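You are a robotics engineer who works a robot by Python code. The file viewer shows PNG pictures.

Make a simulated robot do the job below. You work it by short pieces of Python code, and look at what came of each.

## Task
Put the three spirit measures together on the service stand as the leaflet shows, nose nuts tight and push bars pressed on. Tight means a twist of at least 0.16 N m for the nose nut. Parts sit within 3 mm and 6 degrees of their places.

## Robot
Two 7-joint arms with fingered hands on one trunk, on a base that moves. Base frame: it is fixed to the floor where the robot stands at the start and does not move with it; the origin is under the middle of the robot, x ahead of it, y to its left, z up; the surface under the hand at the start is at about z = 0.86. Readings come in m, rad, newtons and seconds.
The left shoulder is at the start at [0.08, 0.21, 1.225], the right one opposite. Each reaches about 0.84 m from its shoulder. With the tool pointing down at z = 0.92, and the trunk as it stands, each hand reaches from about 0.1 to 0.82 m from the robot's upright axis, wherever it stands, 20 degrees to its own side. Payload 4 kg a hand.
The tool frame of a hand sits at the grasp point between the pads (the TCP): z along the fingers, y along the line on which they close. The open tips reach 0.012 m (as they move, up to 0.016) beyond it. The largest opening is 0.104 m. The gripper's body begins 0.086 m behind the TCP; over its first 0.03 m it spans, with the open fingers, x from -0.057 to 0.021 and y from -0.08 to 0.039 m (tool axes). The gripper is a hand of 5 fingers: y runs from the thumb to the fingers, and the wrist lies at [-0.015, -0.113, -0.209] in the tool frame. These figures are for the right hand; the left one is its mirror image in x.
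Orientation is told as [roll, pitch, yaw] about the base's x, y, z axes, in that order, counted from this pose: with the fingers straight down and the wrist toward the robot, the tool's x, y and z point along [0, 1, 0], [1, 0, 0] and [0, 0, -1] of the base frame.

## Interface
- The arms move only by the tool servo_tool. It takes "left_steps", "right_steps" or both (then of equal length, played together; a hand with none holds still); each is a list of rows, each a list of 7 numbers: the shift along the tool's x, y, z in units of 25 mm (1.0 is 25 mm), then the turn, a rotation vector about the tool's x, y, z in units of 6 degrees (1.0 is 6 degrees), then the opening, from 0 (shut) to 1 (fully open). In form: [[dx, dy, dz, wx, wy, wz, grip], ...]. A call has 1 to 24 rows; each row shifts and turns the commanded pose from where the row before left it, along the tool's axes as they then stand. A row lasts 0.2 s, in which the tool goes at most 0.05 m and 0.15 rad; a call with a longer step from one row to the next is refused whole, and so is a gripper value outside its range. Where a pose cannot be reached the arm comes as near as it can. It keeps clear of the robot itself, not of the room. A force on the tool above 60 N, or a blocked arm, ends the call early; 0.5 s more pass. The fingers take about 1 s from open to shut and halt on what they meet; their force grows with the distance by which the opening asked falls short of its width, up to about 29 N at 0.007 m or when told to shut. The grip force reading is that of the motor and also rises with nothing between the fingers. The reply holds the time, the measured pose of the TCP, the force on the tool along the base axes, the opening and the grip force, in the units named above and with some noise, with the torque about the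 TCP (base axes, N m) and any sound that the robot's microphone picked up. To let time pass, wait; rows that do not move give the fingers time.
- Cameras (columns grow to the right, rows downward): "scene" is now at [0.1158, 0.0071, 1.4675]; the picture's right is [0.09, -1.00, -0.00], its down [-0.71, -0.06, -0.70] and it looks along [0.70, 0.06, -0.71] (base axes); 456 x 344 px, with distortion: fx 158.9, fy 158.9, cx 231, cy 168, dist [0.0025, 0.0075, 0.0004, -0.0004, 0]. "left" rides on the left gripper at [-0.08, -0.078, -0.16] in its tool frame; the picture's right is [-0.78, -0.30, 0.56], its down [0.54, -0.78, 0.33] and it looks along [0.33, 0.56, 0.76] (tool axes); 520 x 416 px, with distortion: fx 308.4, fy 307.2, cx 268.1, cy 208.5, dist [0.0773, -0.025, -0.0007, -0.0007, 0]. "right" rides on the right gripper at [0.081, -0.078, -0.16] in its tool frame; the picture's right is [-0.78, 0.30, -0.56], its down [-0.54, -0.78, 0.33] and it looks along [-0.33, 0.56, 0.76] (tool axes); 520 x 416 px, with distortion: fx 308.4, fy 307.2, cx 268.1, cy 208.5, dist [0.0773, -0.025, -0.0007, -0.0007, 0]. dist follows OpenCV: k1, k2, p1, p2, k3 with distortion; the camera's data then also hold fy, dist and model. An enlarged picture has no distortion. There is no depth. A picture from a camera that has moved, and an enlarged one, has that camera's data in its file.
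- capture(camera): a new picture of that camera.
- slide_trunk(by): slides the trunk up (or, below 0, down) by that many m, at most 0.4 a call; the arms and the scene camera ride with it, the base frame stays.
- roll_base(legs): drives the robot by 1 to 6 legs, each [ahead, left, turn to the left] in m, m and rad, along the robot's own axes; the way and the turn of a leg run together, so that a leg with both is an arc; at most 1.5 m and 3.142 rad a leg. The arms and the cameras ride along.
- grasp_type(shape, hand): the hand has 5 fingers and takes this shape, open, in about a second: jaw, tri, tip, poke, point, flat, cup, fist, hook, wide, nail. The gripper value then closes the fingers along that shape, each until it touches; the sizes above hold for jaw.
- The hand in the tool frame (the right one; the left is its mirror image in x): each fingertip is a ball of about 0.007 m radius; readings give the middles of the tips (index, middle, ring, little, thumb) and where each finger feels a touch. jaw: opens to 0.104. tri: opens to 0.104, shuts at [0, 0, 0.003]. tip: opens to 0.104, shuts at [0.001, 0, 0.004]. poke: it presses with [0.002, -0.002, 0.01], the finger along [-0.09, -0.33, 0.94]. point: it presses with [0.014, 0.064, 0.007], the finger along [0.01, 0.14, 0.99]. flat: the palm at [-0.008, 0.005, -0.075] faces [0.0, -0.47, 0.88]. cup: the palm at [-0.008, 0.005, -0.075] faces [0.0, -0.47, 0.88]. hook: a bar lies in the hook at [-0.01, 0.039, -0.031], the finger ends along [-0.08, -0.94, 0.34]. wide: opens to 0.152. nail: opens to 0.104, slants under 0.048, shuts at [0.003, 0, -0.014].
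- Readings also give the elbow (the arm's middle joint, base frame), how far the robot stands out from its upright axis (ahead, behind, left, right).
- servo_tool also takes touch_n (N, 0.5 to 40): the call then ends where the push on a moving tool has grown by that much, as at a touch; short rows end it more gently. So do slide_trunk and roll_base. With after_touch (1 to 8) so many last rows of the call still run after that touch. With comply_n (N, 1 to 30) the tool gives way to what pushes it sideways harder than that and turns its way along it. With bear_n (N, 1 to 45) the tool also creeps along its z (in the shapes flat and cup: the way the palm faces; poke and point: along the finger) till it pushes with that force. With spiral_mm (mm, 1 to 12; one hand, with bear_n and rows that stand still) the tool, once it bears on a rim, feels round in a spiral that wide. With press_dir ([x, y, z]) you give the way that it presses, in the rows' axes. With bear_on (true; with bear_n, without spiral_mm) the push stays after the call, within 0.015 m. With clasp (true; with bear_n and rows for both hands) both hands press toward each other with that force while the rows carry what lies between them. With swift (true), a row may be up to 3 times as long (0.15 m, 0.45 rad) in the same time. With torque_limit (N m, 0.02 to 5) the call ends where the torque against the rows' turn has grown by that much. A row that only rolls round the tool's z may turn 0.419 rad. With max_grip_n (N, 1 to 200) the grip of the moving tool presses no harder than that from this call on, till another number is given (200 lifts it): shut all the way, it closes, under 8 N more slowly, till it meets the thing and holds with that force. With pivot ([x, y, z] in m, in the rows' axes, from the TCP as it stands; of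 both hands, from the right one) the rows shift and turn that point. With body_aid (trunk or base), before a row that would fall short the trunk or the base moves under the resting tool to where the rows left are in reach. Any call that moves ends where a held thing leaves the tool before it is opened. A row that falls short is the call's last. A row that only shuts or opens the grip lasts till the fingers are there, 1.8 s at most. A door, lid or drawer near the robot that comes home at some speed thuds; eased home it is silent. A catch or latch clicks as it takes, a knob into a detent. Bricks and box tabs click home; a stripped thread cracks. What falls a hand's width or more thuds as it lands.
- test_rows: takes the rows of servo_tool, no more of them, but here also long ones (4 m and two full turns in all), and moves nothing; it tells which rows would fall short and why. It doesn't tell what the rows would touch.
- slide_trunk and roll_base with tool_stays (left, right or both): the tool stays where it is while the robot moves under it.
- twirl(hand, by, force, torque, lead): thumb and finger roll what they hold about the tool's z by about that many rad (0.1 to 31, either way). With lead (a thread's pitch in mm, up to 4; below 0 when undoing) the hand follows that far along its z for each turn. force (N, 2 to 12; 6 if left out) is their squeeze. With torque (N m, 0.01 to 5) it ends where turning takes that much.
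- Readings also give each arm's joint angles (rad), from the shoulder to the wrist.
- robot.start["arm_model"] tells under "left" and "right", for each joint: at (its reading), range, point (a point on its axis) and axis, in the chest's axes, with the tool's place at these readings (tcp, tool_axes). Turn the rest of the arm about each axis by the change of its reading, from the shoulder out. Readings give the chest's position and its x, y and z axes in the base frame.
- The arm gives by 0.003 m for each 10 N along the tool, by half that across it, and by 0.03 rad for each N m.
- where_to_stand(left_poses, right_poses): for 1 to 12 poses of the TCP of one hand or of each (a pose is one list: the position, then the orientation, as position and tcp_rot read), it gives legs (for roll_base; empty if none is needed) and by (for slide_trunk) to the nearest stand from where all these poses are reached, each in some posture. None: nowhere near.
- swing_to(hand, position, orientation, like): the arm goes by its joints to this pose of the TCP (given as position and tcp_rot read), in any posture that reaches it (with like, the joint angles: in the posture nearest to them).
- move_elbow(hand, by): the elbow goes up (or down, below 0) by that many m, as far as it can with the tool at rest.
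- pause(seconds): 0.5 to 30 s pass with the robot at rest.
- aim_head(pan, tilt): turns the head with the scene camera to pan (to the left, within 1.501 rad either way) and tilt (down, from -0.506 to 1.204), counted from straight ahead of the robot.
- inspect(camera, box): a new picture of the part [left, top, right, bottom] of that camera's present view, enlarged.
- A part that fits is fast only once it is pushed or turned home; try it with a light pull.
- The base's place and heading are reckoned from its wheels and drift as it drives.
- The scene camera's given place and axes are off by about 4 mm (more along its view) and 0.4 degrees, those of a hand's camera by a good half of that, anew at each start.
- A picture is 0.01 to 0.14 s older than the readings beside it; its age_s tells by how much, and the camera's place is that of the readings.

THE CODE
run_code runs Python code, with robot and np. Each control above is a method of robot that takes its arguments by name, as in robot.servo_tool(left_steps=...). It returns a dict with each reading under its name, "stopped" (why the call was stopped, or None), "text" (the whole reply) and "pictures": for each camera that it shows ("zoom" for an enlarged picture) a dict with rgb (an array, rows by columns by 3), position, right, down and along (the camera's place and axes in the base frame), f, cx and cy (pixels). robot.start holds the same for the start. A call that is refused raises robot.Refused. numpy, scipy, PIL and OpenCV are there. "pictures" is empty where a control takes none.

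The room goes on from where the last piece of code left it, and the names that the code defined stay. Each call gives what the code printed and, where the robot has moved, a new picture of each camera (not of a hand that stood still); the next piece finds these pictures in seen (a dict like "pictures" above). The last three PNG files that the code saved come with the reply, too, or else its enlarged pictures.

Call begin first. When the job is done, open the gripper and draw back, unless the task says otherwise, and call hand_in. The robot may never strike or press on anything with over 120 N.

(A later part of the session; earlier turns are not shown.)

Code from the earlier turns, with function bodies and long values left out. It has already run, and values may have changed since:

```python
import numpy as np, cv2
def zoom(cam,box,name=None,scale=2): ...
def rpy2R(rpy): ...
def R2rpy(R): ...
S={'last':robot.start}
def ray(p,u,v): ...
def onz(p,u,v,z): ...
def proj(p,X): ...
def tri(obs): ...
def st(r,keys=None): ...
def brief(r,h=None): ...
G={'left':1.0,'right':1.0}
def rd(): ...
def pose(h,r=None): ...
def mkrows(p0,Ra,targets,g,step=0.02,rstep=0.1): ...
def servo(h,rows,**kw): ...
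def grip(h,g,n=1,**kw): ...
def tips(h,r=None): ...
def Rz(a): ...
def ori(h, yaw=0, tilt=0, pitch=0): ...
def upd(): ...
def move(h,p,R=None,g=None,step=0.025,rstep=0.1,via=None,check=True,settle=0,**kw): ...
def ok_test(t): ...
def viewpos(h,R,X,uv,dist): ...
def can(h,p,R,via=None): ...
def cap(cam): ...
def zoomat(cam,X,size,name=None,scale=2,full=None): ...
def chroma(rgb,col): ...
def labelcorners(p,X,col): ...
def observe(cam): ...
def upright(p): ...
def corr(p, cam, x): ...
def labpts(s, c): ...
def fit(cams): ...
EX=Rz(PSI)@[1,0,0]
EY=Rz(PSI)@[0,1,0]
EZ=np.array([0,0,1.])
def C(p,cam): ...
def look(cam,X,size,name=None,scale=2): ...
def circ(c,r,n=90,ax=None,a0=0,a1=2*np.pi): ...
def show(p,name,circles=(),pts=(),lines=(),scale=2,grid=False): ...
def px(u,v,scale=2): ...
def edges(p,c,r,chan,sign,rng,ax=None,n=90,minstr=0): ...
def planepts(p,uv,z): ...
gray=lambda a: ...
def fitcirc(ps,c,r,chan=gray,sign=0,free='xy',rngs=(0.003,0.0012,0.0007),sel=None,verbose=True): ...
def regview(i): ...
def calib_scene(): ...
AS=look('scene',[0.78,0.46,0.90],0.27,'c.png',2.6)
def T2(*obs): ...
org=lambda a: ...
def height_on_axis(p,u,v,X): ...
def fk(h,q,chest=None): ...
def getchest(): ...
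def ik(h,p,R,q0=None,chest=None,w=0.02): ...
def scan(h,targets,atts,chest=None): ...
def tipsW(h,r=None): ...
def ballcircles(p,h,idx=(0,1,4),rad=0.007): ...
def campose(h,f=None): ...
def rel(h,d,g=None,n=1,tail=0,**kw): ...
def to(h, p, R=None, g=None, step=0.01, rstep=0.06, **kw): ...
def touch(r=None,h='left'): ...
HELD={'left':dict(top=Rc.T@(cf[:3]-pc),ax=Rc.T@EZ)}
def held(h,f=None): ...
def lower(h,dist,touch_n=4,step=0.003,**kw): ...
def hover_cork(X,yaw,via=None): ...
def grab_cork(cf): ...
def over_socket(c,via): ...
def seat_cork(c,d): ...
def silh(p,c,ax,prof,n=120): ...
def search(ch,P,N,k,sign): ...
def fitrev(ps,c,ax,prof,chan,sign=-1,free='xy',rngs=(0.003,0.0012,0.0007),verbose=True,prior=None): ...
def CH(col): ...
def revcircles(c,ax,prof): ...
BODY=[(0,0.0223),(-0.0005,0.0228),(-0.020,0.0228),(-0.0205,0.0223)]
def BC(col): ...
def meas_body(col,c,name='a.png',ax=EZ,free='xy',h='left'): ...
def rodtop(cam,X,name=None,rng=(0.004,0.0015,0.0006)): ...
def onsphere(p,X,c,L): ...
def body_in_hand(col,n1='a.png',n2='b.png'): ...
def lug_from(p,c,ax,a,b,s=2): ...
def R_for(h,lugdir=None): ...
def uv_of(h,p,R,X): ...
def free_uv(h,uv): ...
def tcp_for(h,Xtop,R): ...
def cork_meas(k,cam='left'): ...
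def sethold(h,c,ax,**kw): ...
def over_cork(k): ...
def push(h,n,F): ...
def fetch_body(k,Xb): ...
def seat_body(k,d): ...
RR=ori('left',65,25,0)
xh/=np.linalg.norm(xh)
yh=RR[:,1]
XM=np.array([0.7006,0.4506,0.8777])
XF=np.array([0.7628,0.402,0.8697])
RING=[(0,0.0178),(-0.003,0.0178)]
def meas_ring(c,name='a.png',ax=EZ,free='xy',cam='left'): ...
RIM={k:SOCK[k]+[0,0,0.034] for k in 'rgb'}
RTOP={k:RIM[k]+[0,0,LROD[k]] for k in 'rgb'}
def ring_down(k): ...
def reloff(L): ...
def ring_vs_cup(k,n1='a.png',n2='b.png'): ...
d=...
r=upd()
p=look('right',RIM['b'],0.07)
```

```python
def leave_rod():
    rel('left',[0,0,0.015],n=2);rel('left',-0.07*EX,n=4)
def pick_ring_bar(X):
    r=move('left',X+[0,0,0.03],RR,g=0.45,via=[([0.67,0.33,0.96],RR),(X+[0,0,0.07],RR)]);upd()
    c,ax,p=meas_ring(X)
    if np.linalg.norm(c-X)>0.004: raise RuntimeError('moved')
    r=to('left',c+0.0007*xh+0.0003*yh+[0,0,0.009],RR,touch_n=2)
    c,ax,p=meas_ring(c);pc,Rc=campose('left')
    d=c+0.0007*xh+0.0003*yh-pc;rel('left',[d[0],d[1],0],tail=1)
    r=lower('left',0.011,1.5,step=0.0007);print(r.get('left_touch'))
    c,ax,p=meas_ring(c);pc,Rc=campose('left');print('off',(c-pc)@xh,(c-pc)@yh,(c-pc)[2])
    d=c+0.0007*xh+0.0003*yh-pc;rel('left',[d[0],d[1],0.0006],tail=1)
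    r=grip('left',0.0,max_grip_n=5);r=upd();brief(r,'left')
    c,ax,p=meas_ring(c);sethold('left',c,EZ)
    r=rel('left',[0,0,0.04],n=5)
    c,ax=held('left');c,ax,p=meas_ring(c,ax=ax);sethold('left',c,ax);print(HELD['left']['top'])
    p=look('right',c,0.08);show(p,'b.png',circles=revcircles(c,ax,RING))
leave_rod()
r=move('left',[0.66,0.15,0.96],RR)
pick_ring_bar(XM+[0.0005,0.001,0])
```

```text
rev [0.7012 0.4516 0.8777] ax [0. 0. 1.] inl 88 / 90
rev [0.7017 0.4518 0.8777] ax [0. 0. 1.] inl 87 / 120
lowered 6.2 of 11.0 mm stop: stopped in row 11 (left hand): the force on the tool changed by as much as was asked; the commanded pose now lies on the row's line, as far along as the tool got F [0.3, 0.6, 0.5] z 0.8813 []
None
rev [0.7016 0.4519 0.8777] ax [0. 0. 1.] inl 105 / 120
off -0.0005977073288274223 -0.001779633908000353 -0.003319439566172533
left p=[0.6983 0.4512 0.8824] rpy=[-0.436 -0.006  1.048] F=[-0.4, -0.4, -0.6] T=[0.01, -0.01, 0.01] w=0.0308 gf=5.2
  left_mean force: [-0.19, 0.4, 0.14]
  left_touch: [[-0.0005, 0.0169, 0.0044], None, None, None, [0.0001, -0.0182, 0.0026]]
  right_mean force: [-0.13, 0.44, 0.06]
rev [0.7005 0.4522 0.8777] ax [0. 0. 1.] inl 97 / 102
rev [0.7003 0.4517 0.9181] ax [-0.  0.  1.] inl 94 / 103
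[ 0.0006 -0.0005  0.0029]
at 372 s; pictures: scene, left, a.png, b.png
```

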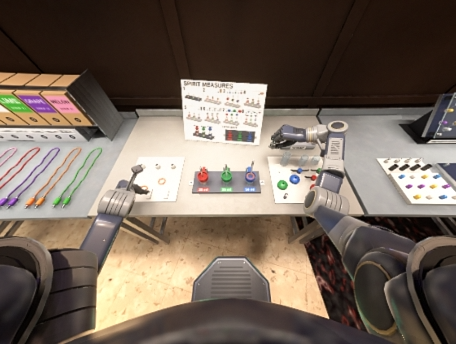

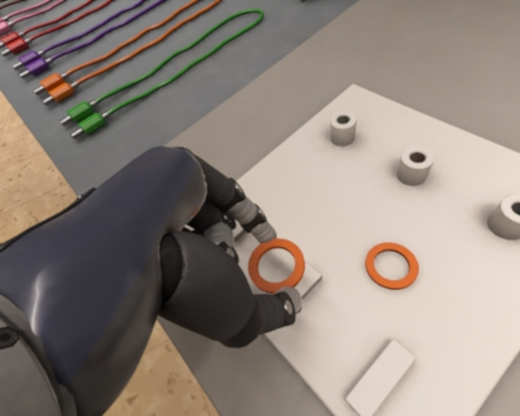

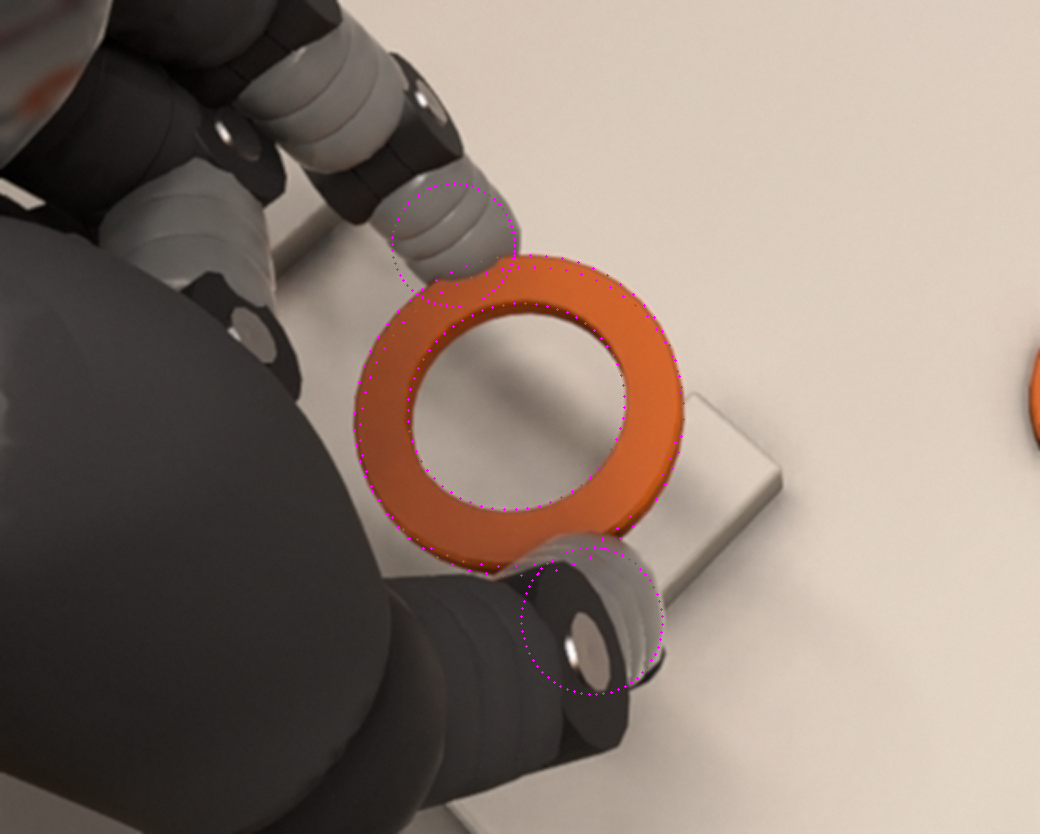

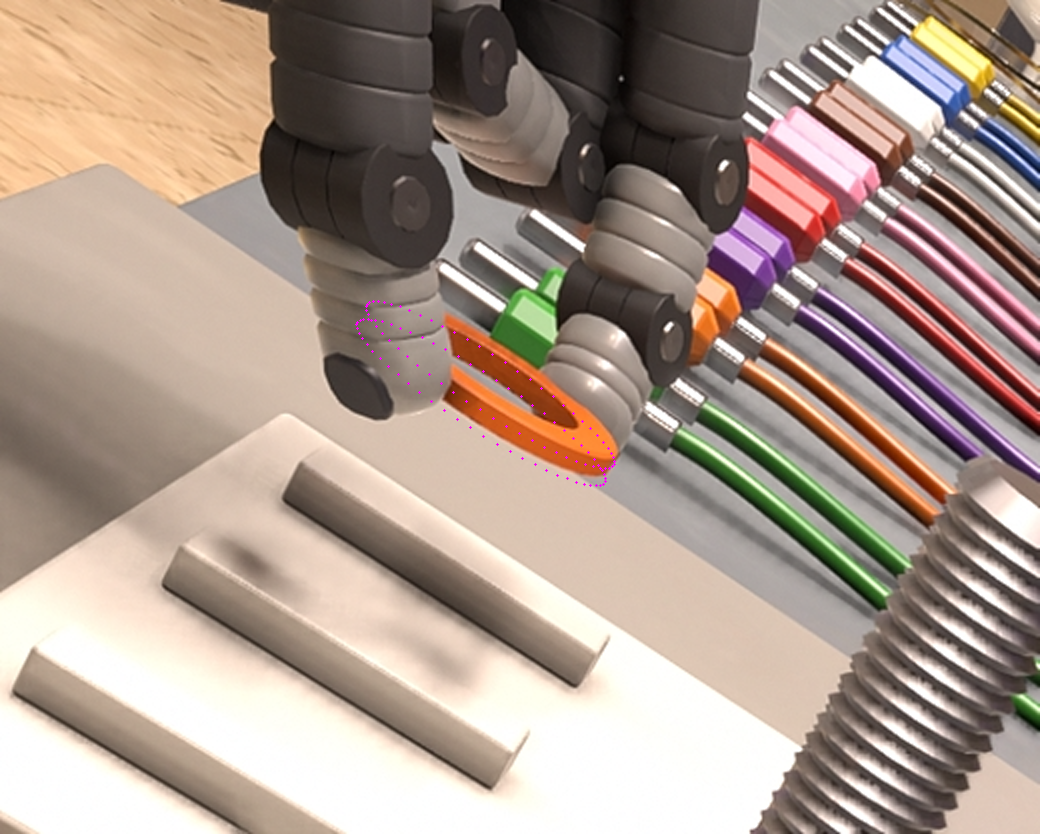

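```python
def ring_to(k):
    tgt=tcp_for('left',RTOP[k]+[0,0,0.016],RR)
    via=[([0.70,0.42,1.0],RR),([0.70,0.28,tgt[2]+0.012],RR),(tgt+[0,0,0.012],RR)]
    r=move('left',tgt,RR,via=via,step=0.02);upd()
    c,ax=held('left');c,ax,p=meas_ring(c,ax=ax,name=None)
    show(p,'c.png',circles=revcircles(c,ax,RING+[(0,0.0118)])+[(RTOP[k],0.004)],scale=1)
    if np.linalg.norm((c-RTOP[k])[:2])>0.003: raise RuntimeError('off')
    r=lower('left',c[2]-(RIM[k][2]+0.016),2,step=0.006)
    if r['stopped']: raise RuntimeError('touch')
    upd();c,ax=held('left');rel('left',[0,0,RIM[k][2]+0.012-c[2]],n=2,tail=1,touch_n=2)
    return ring_vs_cup(k)
d=ring_to('g')
```

```text
rev [0.7366 0.1017 1.0245] ax [0.008 0.011 1.   ] inl 84 / 102
Traceback (most recent call last):
  File "code68", line 12, in <module>
    d=ring_to('g')
  File "code68", line 7, in ring_to
    if np.linalg.norm((c-RTOP[k])[:2])>0.003: raise RuntimeError('off')
                                              ^^^^^^^^^^^^^^^^^^^^^^^^^
RuntimeError: off
at 379 s; pictures: scene, left, c.png
```

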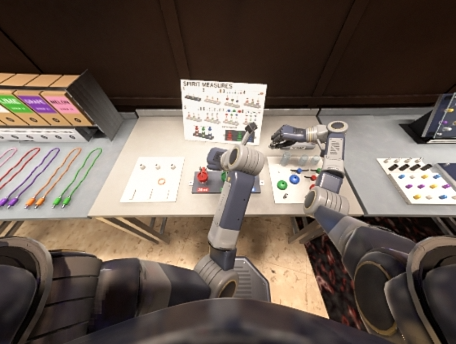

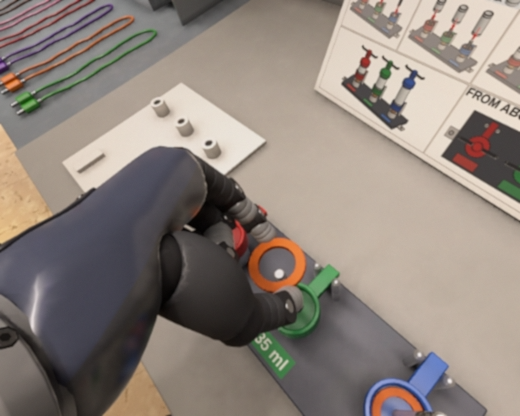

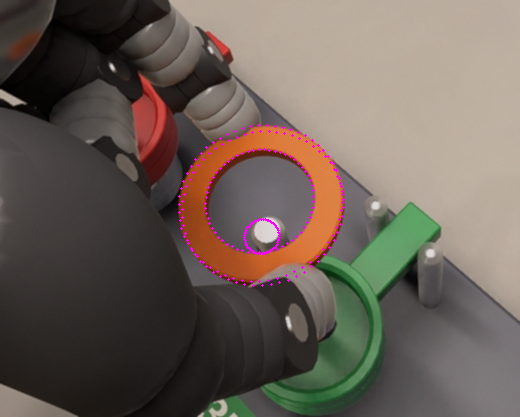

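```python
def ring_down(k):
    c,ax=held('left');d=RTOP[k]-c
    rel('left',[0.6*d[0],0.6*d[1],0],tail=1)
    r=lower('left',c[2]-(RIM[k][2]+0.016),2,step=0.006)
    if r['stopped']: raise RuntimeError('touch')
    upd();c,ax=held('left');rel('left',[0,0,RIM[k][2]+0.012-c[2]],n=2,tail=1,touch_n=2)
    return ring_vs_cup(k)
def ring_to(k):
    tgt=tcp_for('left',RTOP[k]+[0,0,0.016],RR)
    via=[([0.70,0.42,1.0],RR),([0.70,0.28,tgt[2]+0.012],RR),(tgt+[0,0,0.012],RR)]
    r=move('left',tgt,RR,via=via,step=0.02);upd()
    c,ax=held('left');c,ax,p=meas_ring(c,ax=ax,name=None)
    show(p,'c.png',circles=revcircles(c,ax,RING+[(0,0.0118)])+[(RTOP[k],0.004)],scale=1)
    if np.linalg.norm((c-RTOP[k])[:2])>0.005: raise RuntimeError('off')
    return ring_down(k)
d=ring_down('g')
```

```text
lowered 85.2 of 83.5 mm stop: None F [0.0, -0.2, -0.5] z 0.9444 []
rev [0.7319 0.101  0.9359] ax [0.009 0.01  1.   ] inl 79 / 97
rev [0.7338 0.1007 0.925 ] ax [0. 0. 1.] inl 58 / 60
rev [0.7317 0.1006 0.9383] ax [0.009 0.01  1.   ] inl 44 / 57
rev [0.7335 0.1011 0.9276] ax [0. 0. 1.] inl 33 / 35
ring - cup [-1.7503  0.5013 10.1835] [0.04, 0.04] left only [-1.9197  0.2327 10.8679]
at 385 s; pictures: scene, left, a.png, b.png
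```

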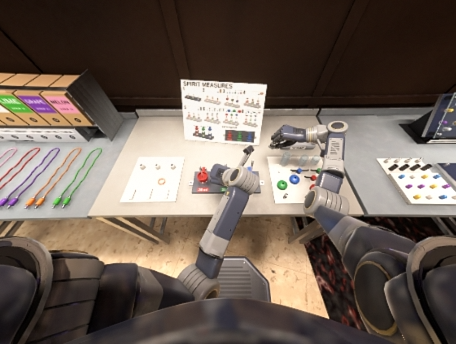

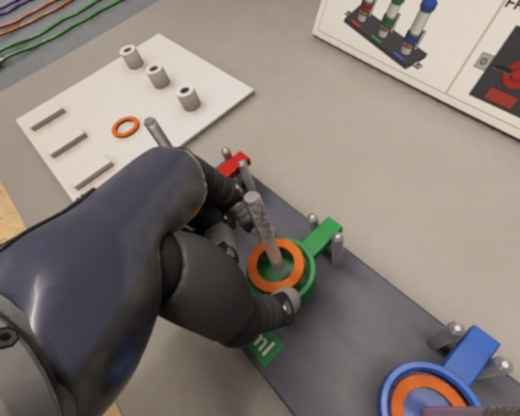

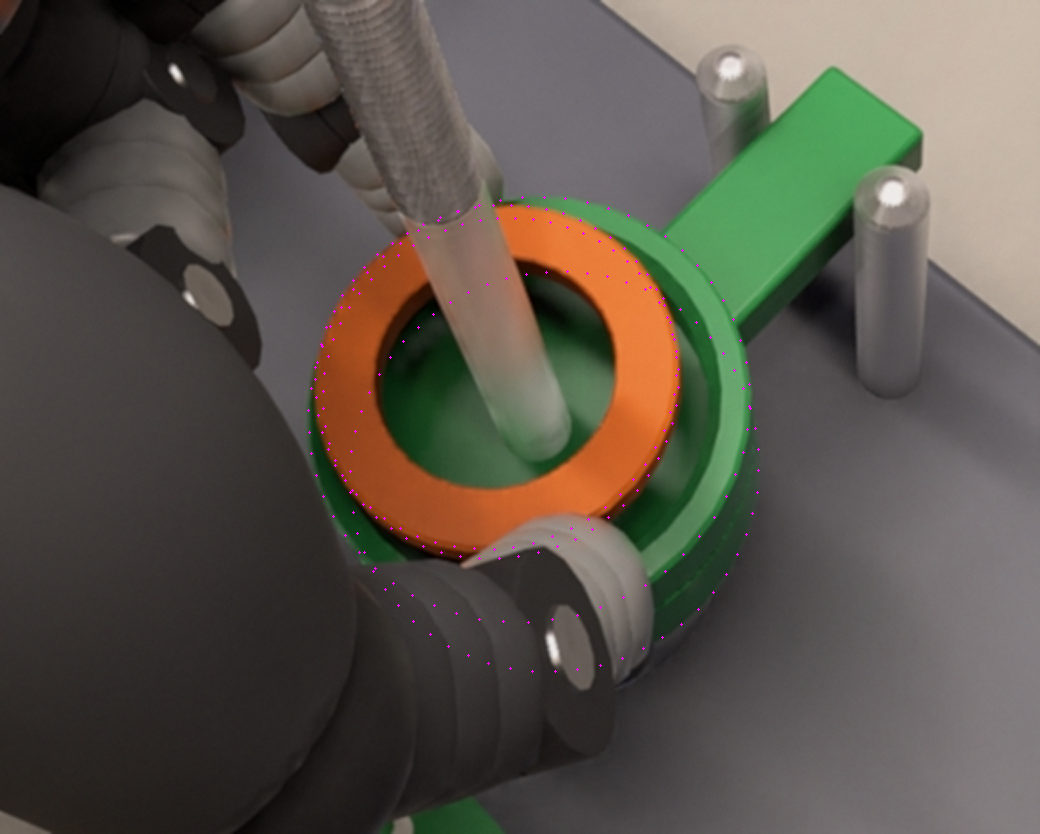

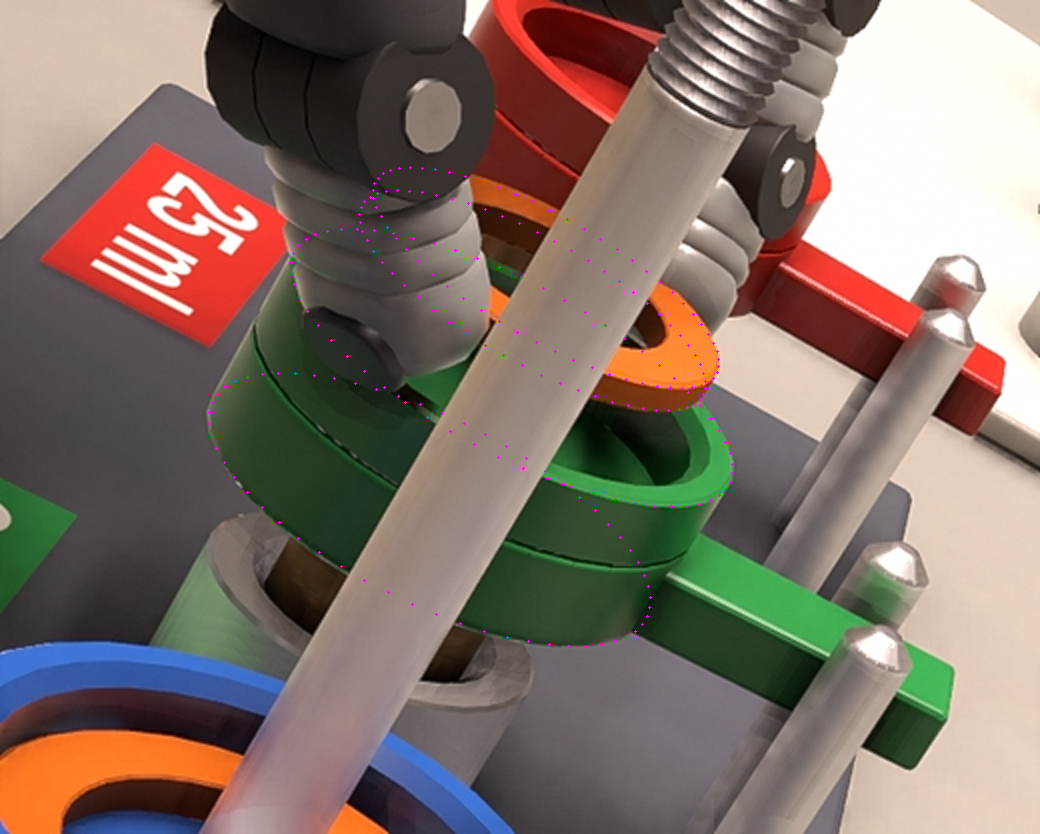

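```python
def ring_release(k,d):
    rel('left',[-d[0],-d[1],-max(0,d[2]-0.009)],tail=1,touch_n=1.5)
    for i in range(3):
        d=ring_vs_cup(k,None,None)
        if np.linalg.norm(d[:2])<0.0005: break
        rel('left',[-d[0],-d[1],0],tail=1)
    r=grip('left',0.42);r=upd()
    p=look('left',RIM[k],0.085);show(p,'a.png')
    p=look('right',RIM[k],0.07);show(p,'b.png')
ring_release('g',d)
```

```text
rev [0.7349 0.1009 0.9356] ax [0.008 0.007 1.   ] inl 74 / 97
rev [0.735  0.1019 0.925 ] ax [0. 0. 1.] inl 51 / 54
rev [0.734  0.1007 0.9368] ax [0.008 0.007 1.   ] inl 51 / 58
rev [0.7334 0.1011 0.9278] ax [0. 0. 1.] inl 31 / 44
ring - cup [ 0.4069 -0.3235  8.9028] [0.23, 0.23] left only [-0.164  -0.9969 10.5916]
rev [0.7345 0.1014 0.9352] ax [0.008 0.009 1.   ] inl 71 / 96
rev [0.7347 0.1019 0.925 ] ax [0. 0. 1.] inl 38 / 56
rev [0.734  0.1013 0.9364] ax [0.008 0.009 1.   ] inl 50 / 58
rev [0.7333 0.1011 0.9279] ax [0. 0. 1.] inl 33 / 42
ring - cup [0.4888 0.1875 8.4142] [0.28, 0.28] left only [-0.147  -0.5184 10.1886]
rev [0.7351 0.1014 0.9351] ax [0.008 0.01  1.   ] inl 74 / 97
rev [0.7357 0.1014 0.925 ] ax [0. 0. 1.] inl 48 / 57
rev [0.7331 0.1013 0.937 ] ax [0.008 0.01  1.   ] inl 51 / 58
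rev [0.7334 0.1011 0.9277] ax [0. 0. 1.] inl 31 / 44
ring - cup [-0.3361  0.4445  9.0976] [0.13, 0.13] left only [-0.6492  0.0759 10.0286]
at 389 s; pictures: scene, left, a.png, b.png
```

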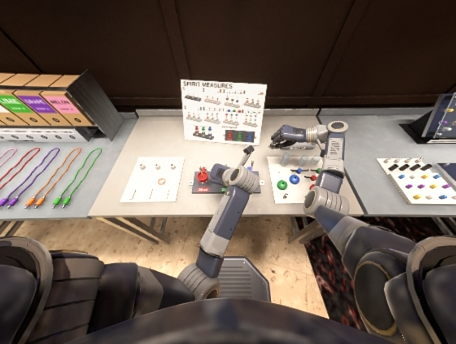

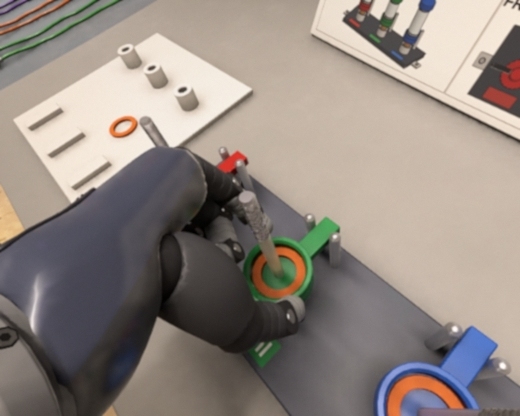

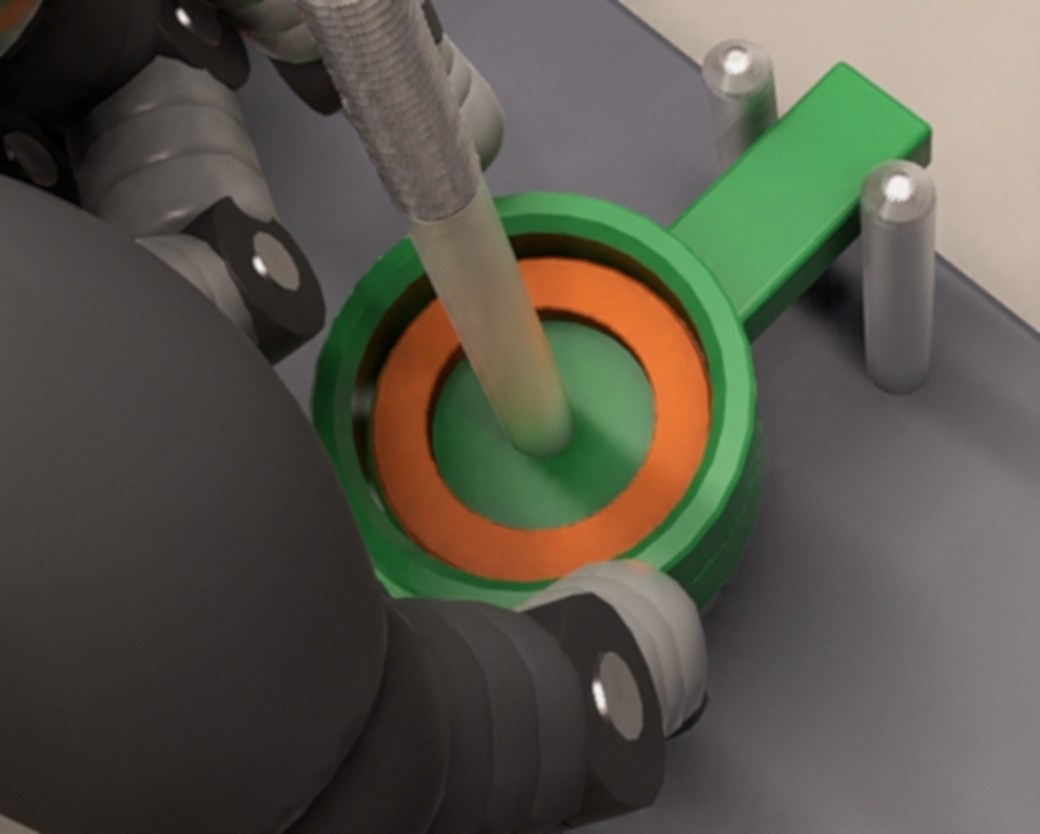

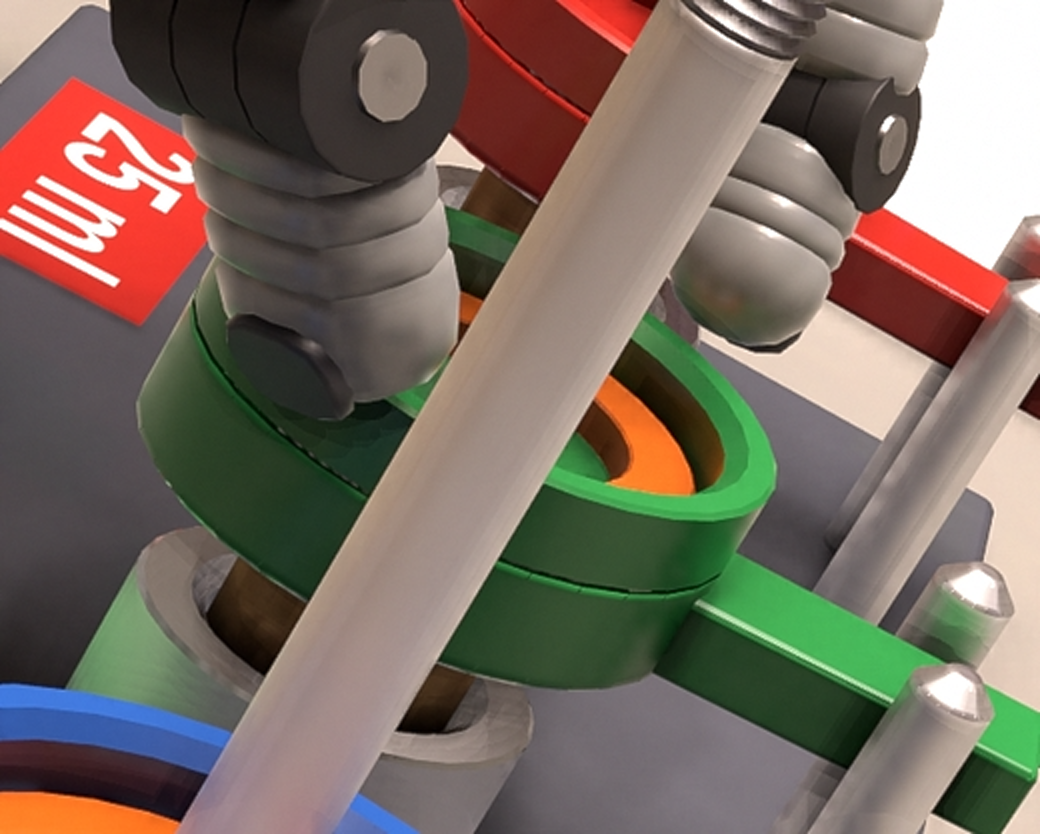

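```python
leave_rod()
RN=ori('left',65,0,0)
r=move('left',[0.70,0.36,0.96],RR,via=[([0.66,0.2,0.96],RR)])
print(can('left',XF+[0,0,0.03],RN),can('left',[0.70,0.371,0.89],RN))
r=st(robot.grasp_type(shape='nail',hand='left'));G['left']=1.0
r=grip('left',0.44);print(r['left_grip_width'],tips('left'))
r=move('left',XF+[0,0,0.025],RN,via=[(XF+[0,0,0.07],RN)]);upd();brief(S['last'],'left')
c,ax,p=meas_ring(XF)
p=look('right',XF+[0,0,0.02],0.1,'b.png')
```

```text
(True, 'every row is in reach') (True, 'every row is in reach')
0.0449 [[-0.0007  0.0299 -0.0138]
 [ 0.0094 -0.0041 -0.047 ]
 [ 0.025  -0.0063 -0.0568]
 [ 0.037  -0.0081 -0.0616]
 [ 0.0001 -0.0293 -0.0148]]
left p=[0.7635 0.4012 0.8949] rpy=[-0.004 -0.008  1.048] F=[-0.3, -0.6, 0.4] T=[-0.01, 0.0, 0.0] w=0.0449 gf=0.1
  left_mean force: [0.04, 0.01, 0.43]
  right_mean force: [0.0, 0.09, -0.06]
rev [0.7632 0.4051 0.8697] ax [0. 0. 1.] inl 98 / 111
at 399 s; pictures: scene, left, a.png, b.png
```

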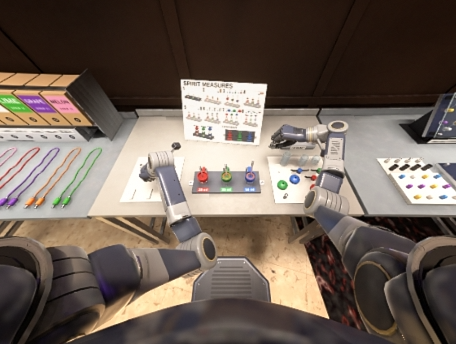

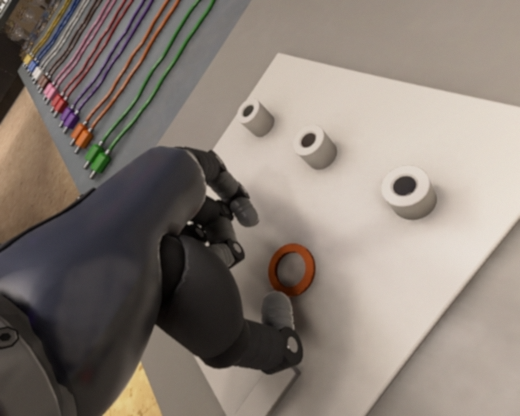

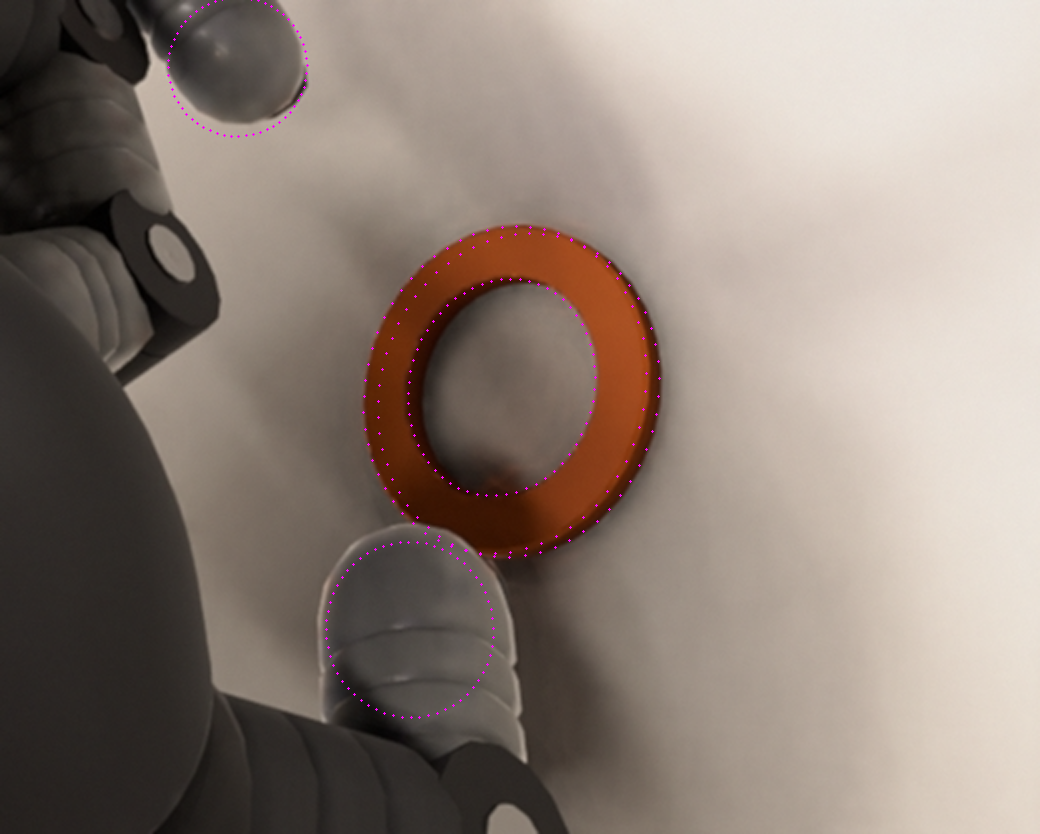

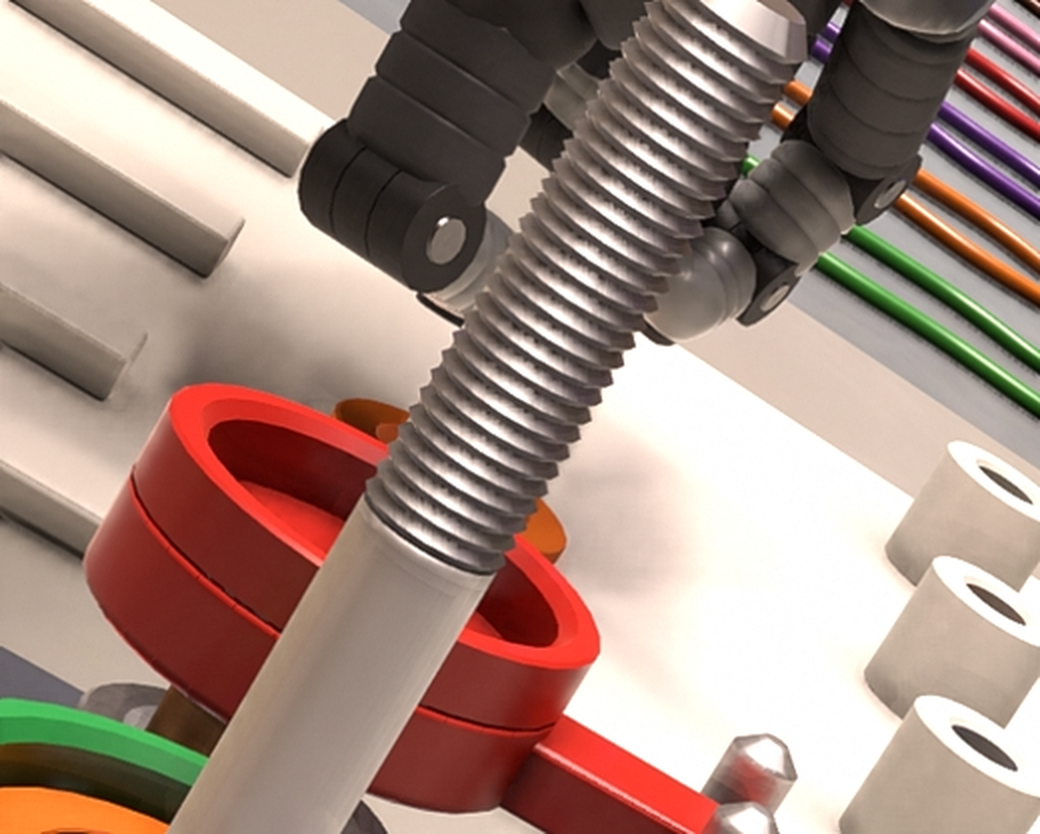

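```python
RN=ori('left',85,0,0)
r=to('left',c+[0,0,0.02],RN);upd()
XF2=np.array([c[0],c[1],0.870])
c,ax,p=meas_ring(XF2)
xn=RN[:,0];yn=RN[:,1]
r=to('left',c-0.0007*xn+[0,0,0.004],RN,touch_n=2)
c,ax,p=meas_ring(c);pc,Rc=campose('left');print('off',(c-pc)@xn,(c-pc)@yn,(c-pc)[2])
d=c-0.0007*xn-pc;rel('left',[d[0],d[1],0],tail=1)
r=lower('left',0.016,2,step=0.001);brief(r,'left')
c,ax,p=meas_ring(c);pc,Rc=campose('left');print('off',(c-pc)@xn,(c-pc)@yn,(c-pc)[2])
p=look('right',XF+[0,0,0.01],0.1,'b.png')
```

```text
rev [0.7625 0.4039 0.87  ] ax [0. 0. 1.] inl 91 / 111
rev [0.7621 0.4034 0.87  ] ax [0. 0. 1.] inl 86 / 120
off 0.0007126021433160347 0.0006042937196002435 -0.003916680709411646
lowered 10.7 of 16.0 mm stop: stopped in row 15 (left hand): the force on the tool changed by as much as was asked; the commanded pose now lies on the row's line, as far along as the tool got F [0.6, 0.4, 2.7] z 0.8629 []
STOPPED: stopped in row 15 (left hand): the force on the tool changed by as much as was asked; the commanded pose now lies on the row's line, as far along as the tool got
left p=[0.7622 0.4021 0.8629] rpy=[-0.002  0.003  1.402] F=[0.6, 0.4, 2.7] T=[0.05, -0.01, 0.04] w=0.0459 gf=0.0
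  left_touch: [[-0.0046, 0.0272, -0.0058], None, None, None, None]
  left joints allow a turn about the tool's z of: [4.363, -1.92]
  stopped in row 15 (left hand): the force on the tool changed by as much as was asked; the commanded pose now lies on the row's line, as far along as the tool got
rev [0.7628 0.4034 0.87  ] ax [0. 0. 1.] inl 103 / 120
off 0.000314970970965329 -0.0003723311034122594 0.008235484948456384
at 407 s; pictures: scene, left, a.png, b.png
```

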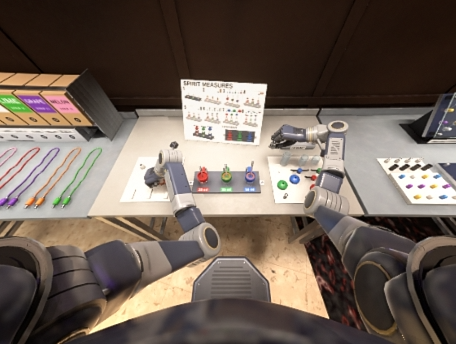

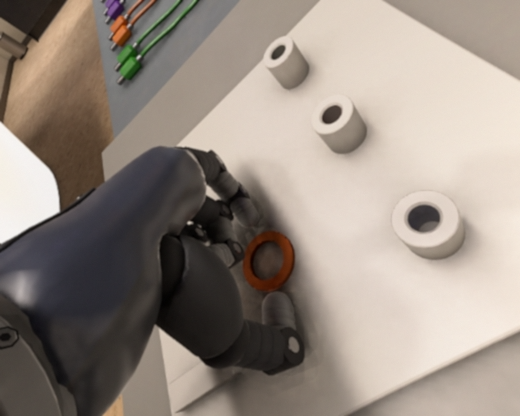

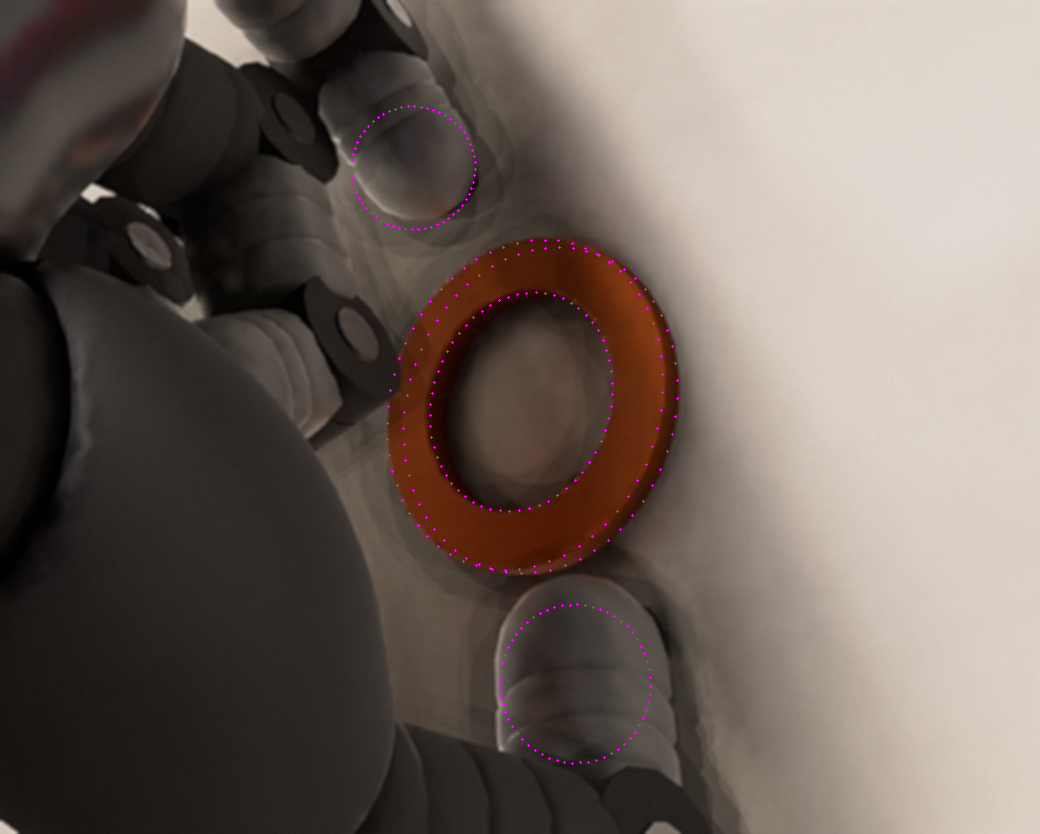

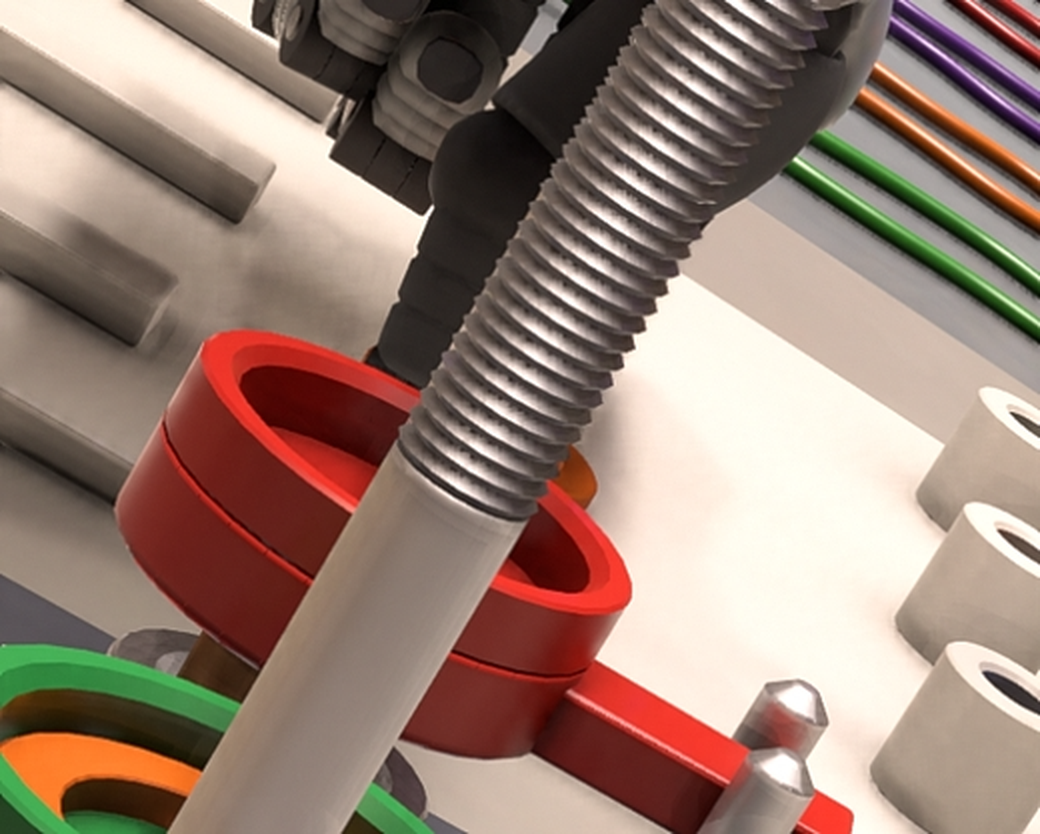

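```python
r=servo('left',[[0,0,0,0,0,0,0.44]]*3,bear_n=3);brief(r,'left')
r=servo('left',[[0,0,0,0,0,0,0.0]]*5,bear_n=3,max_grip_n=5);brief(r,'left');print(tips('left')[[0,4]])
p=look('left',c,0.09,'c.png')
r=rel('left',[0,0,0.032],n=4);r=upd();brief(r,'left')
pc,Rc=campose('left');X=pc+Rc@[0,0,-0.010]
p=look('left',X,0.09,'a.png');PLa=p
p=look('right',X,0.08,'b.png');PRa=p
```

```text
left p=[0.7623 0.4024 0.8627] rpy=[-0.003 -0.002  1.402] F=[0.0, -0.5, 2.7] T=[-0.01, -0.01, -0.04] w=0.0452 gf=0.1
  left_mean force: [-0.29, 0.3, 2.63]
  left_touch: [[-0.0054, 0.0273, -0.0061], None, None, None, [0.0017, -0.0247, -0.0067]]
  right_mean force: [0.13, -0.14, -0.1]
  left joints allow a turn about the tool's z of: [4.363, -1.92]
left p=[0.7622 0.4023 0.8628] rpy=[-0.001  0.     1.4  ] F=[-0.6, 0.0, 4.1] T=[0.02, -0.01, 0.01] w=0.0297 gf=4.4
  left_mean force: [-0.13, 0.52, 2.79]
  left_touch: [[-0.0008, 0.0172, -0.0093], None, None, None, [-0.0022, -0.0192, -0.0103]]
  right_mean force: [-0.02, -0.09, 0.06]
  left joints allow a turn about the tool's z of: [4.363, -1.92]
[[-0.0027  0.0206 -0.0145]
 [-0.0022 -0.0241 -0.0157]]
left p=[0.7616 0.403  0.8918] rpy=[-0.002  0.003  1.401] F=[-0.1, 0.5, 0.6] T=[0.01, 0.01, 0.03] w=0.0287 gf=5.0
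  left_mean force: [0.12, 0.33, 0.01]
  left_touch: [[-0.0009, 0.017, -0.0093], None, None, None, [-0.0036, -0.0186, -0.0084]]
  right_mean force: [0.06, -0.07, 0.08]
at 411 s; pictures: scene, left, c.png, a.png, b.png
```

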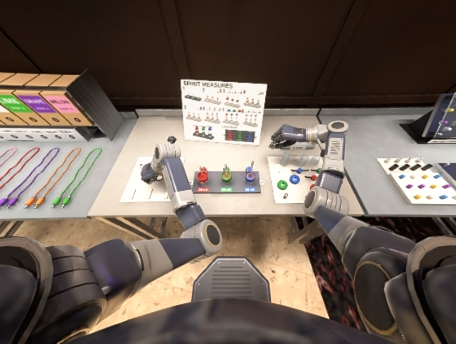

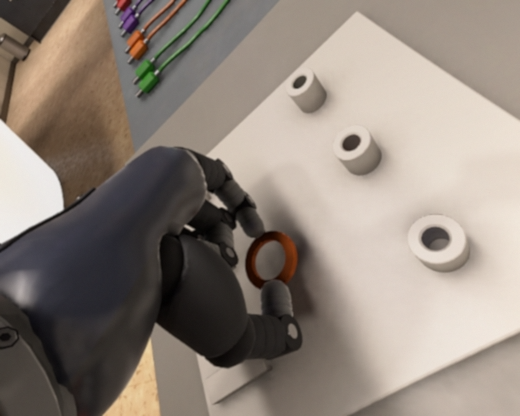

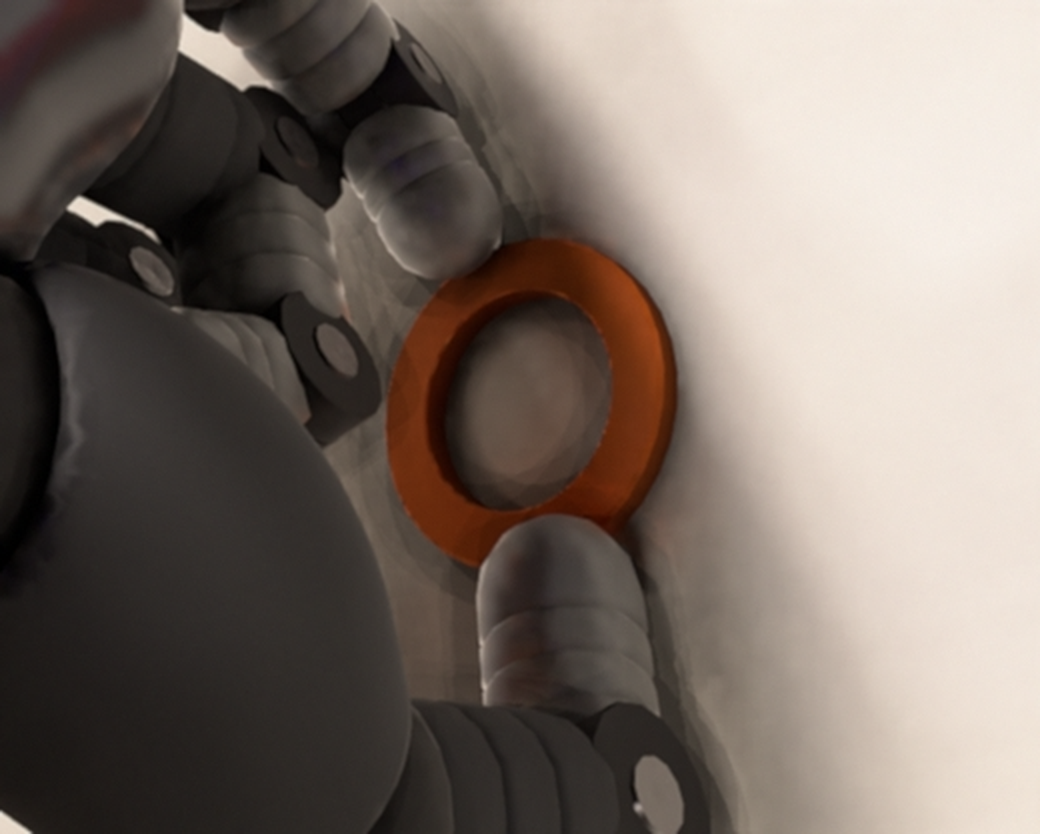

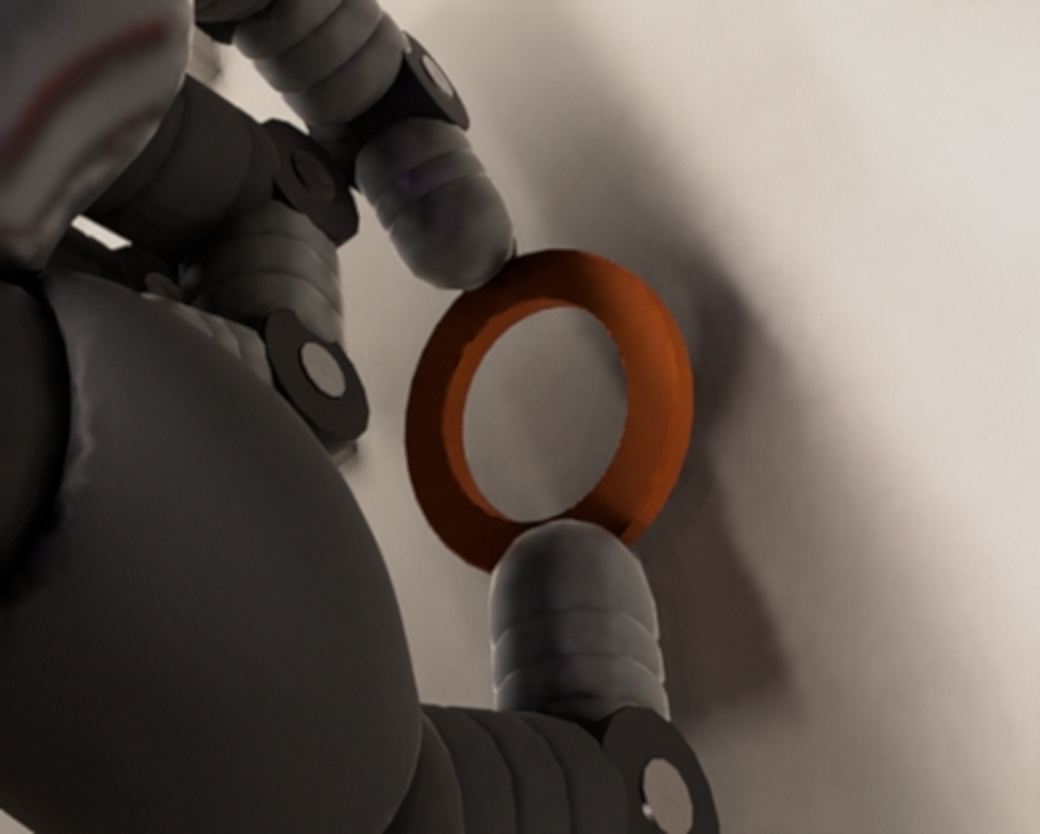

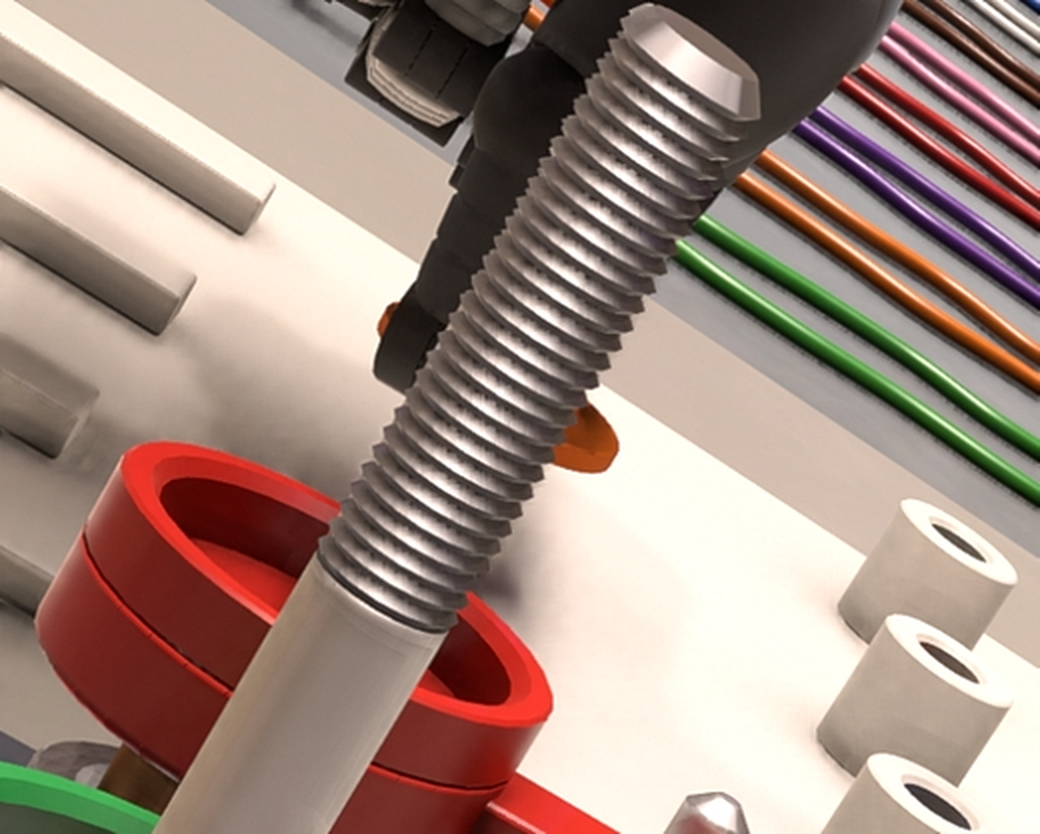

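```python
bar=np.mean([onz(AS,*px(u,v,2.6),0.8747) for u,v in [(855,630),(907,629),(876,768),(823,768)]],0);print(bar)
c,ax,p=meas_ring(pc+Rc@[0,0,-0.008],None);sethold('left',c,EZ);print(HELD['left']['top'])
tgt=tcp_for('left',bar+[0,0,0.003+0.012],RN)
r=move('left',tgt,RN,via=[([tgt[0],tgt[1],0.895],RN)],step=0.012);upd()
c,ax=held('left');c,ax,p=meas_ring(c,None);PLa=p
show(p,'a.png',circles=revcircles(c,ax,RING),lines=[(bar-0.028*EX+s*0.007*EY,bar+0.028*EX+s*0.007*EY) for s in (1,-1)])
print((c-bar)*1000)
p=look('scene',bar,0.1,'b.png')
```

```text
[0.6954 0.369  0.8747]
rev [0.7654 0.4026 0.8992] ax [0. 0. 1.] inl 45 / 45
[-0.0011 -0.0008 -0.008 ]
rev [0.6969 0.3705 0.8924] ax [0. 0. 1.] inl 66 / 68
[ 1.4837  1.4587 17.7202]
at 414 s; pictures: scene, left, a.png, b.png
```

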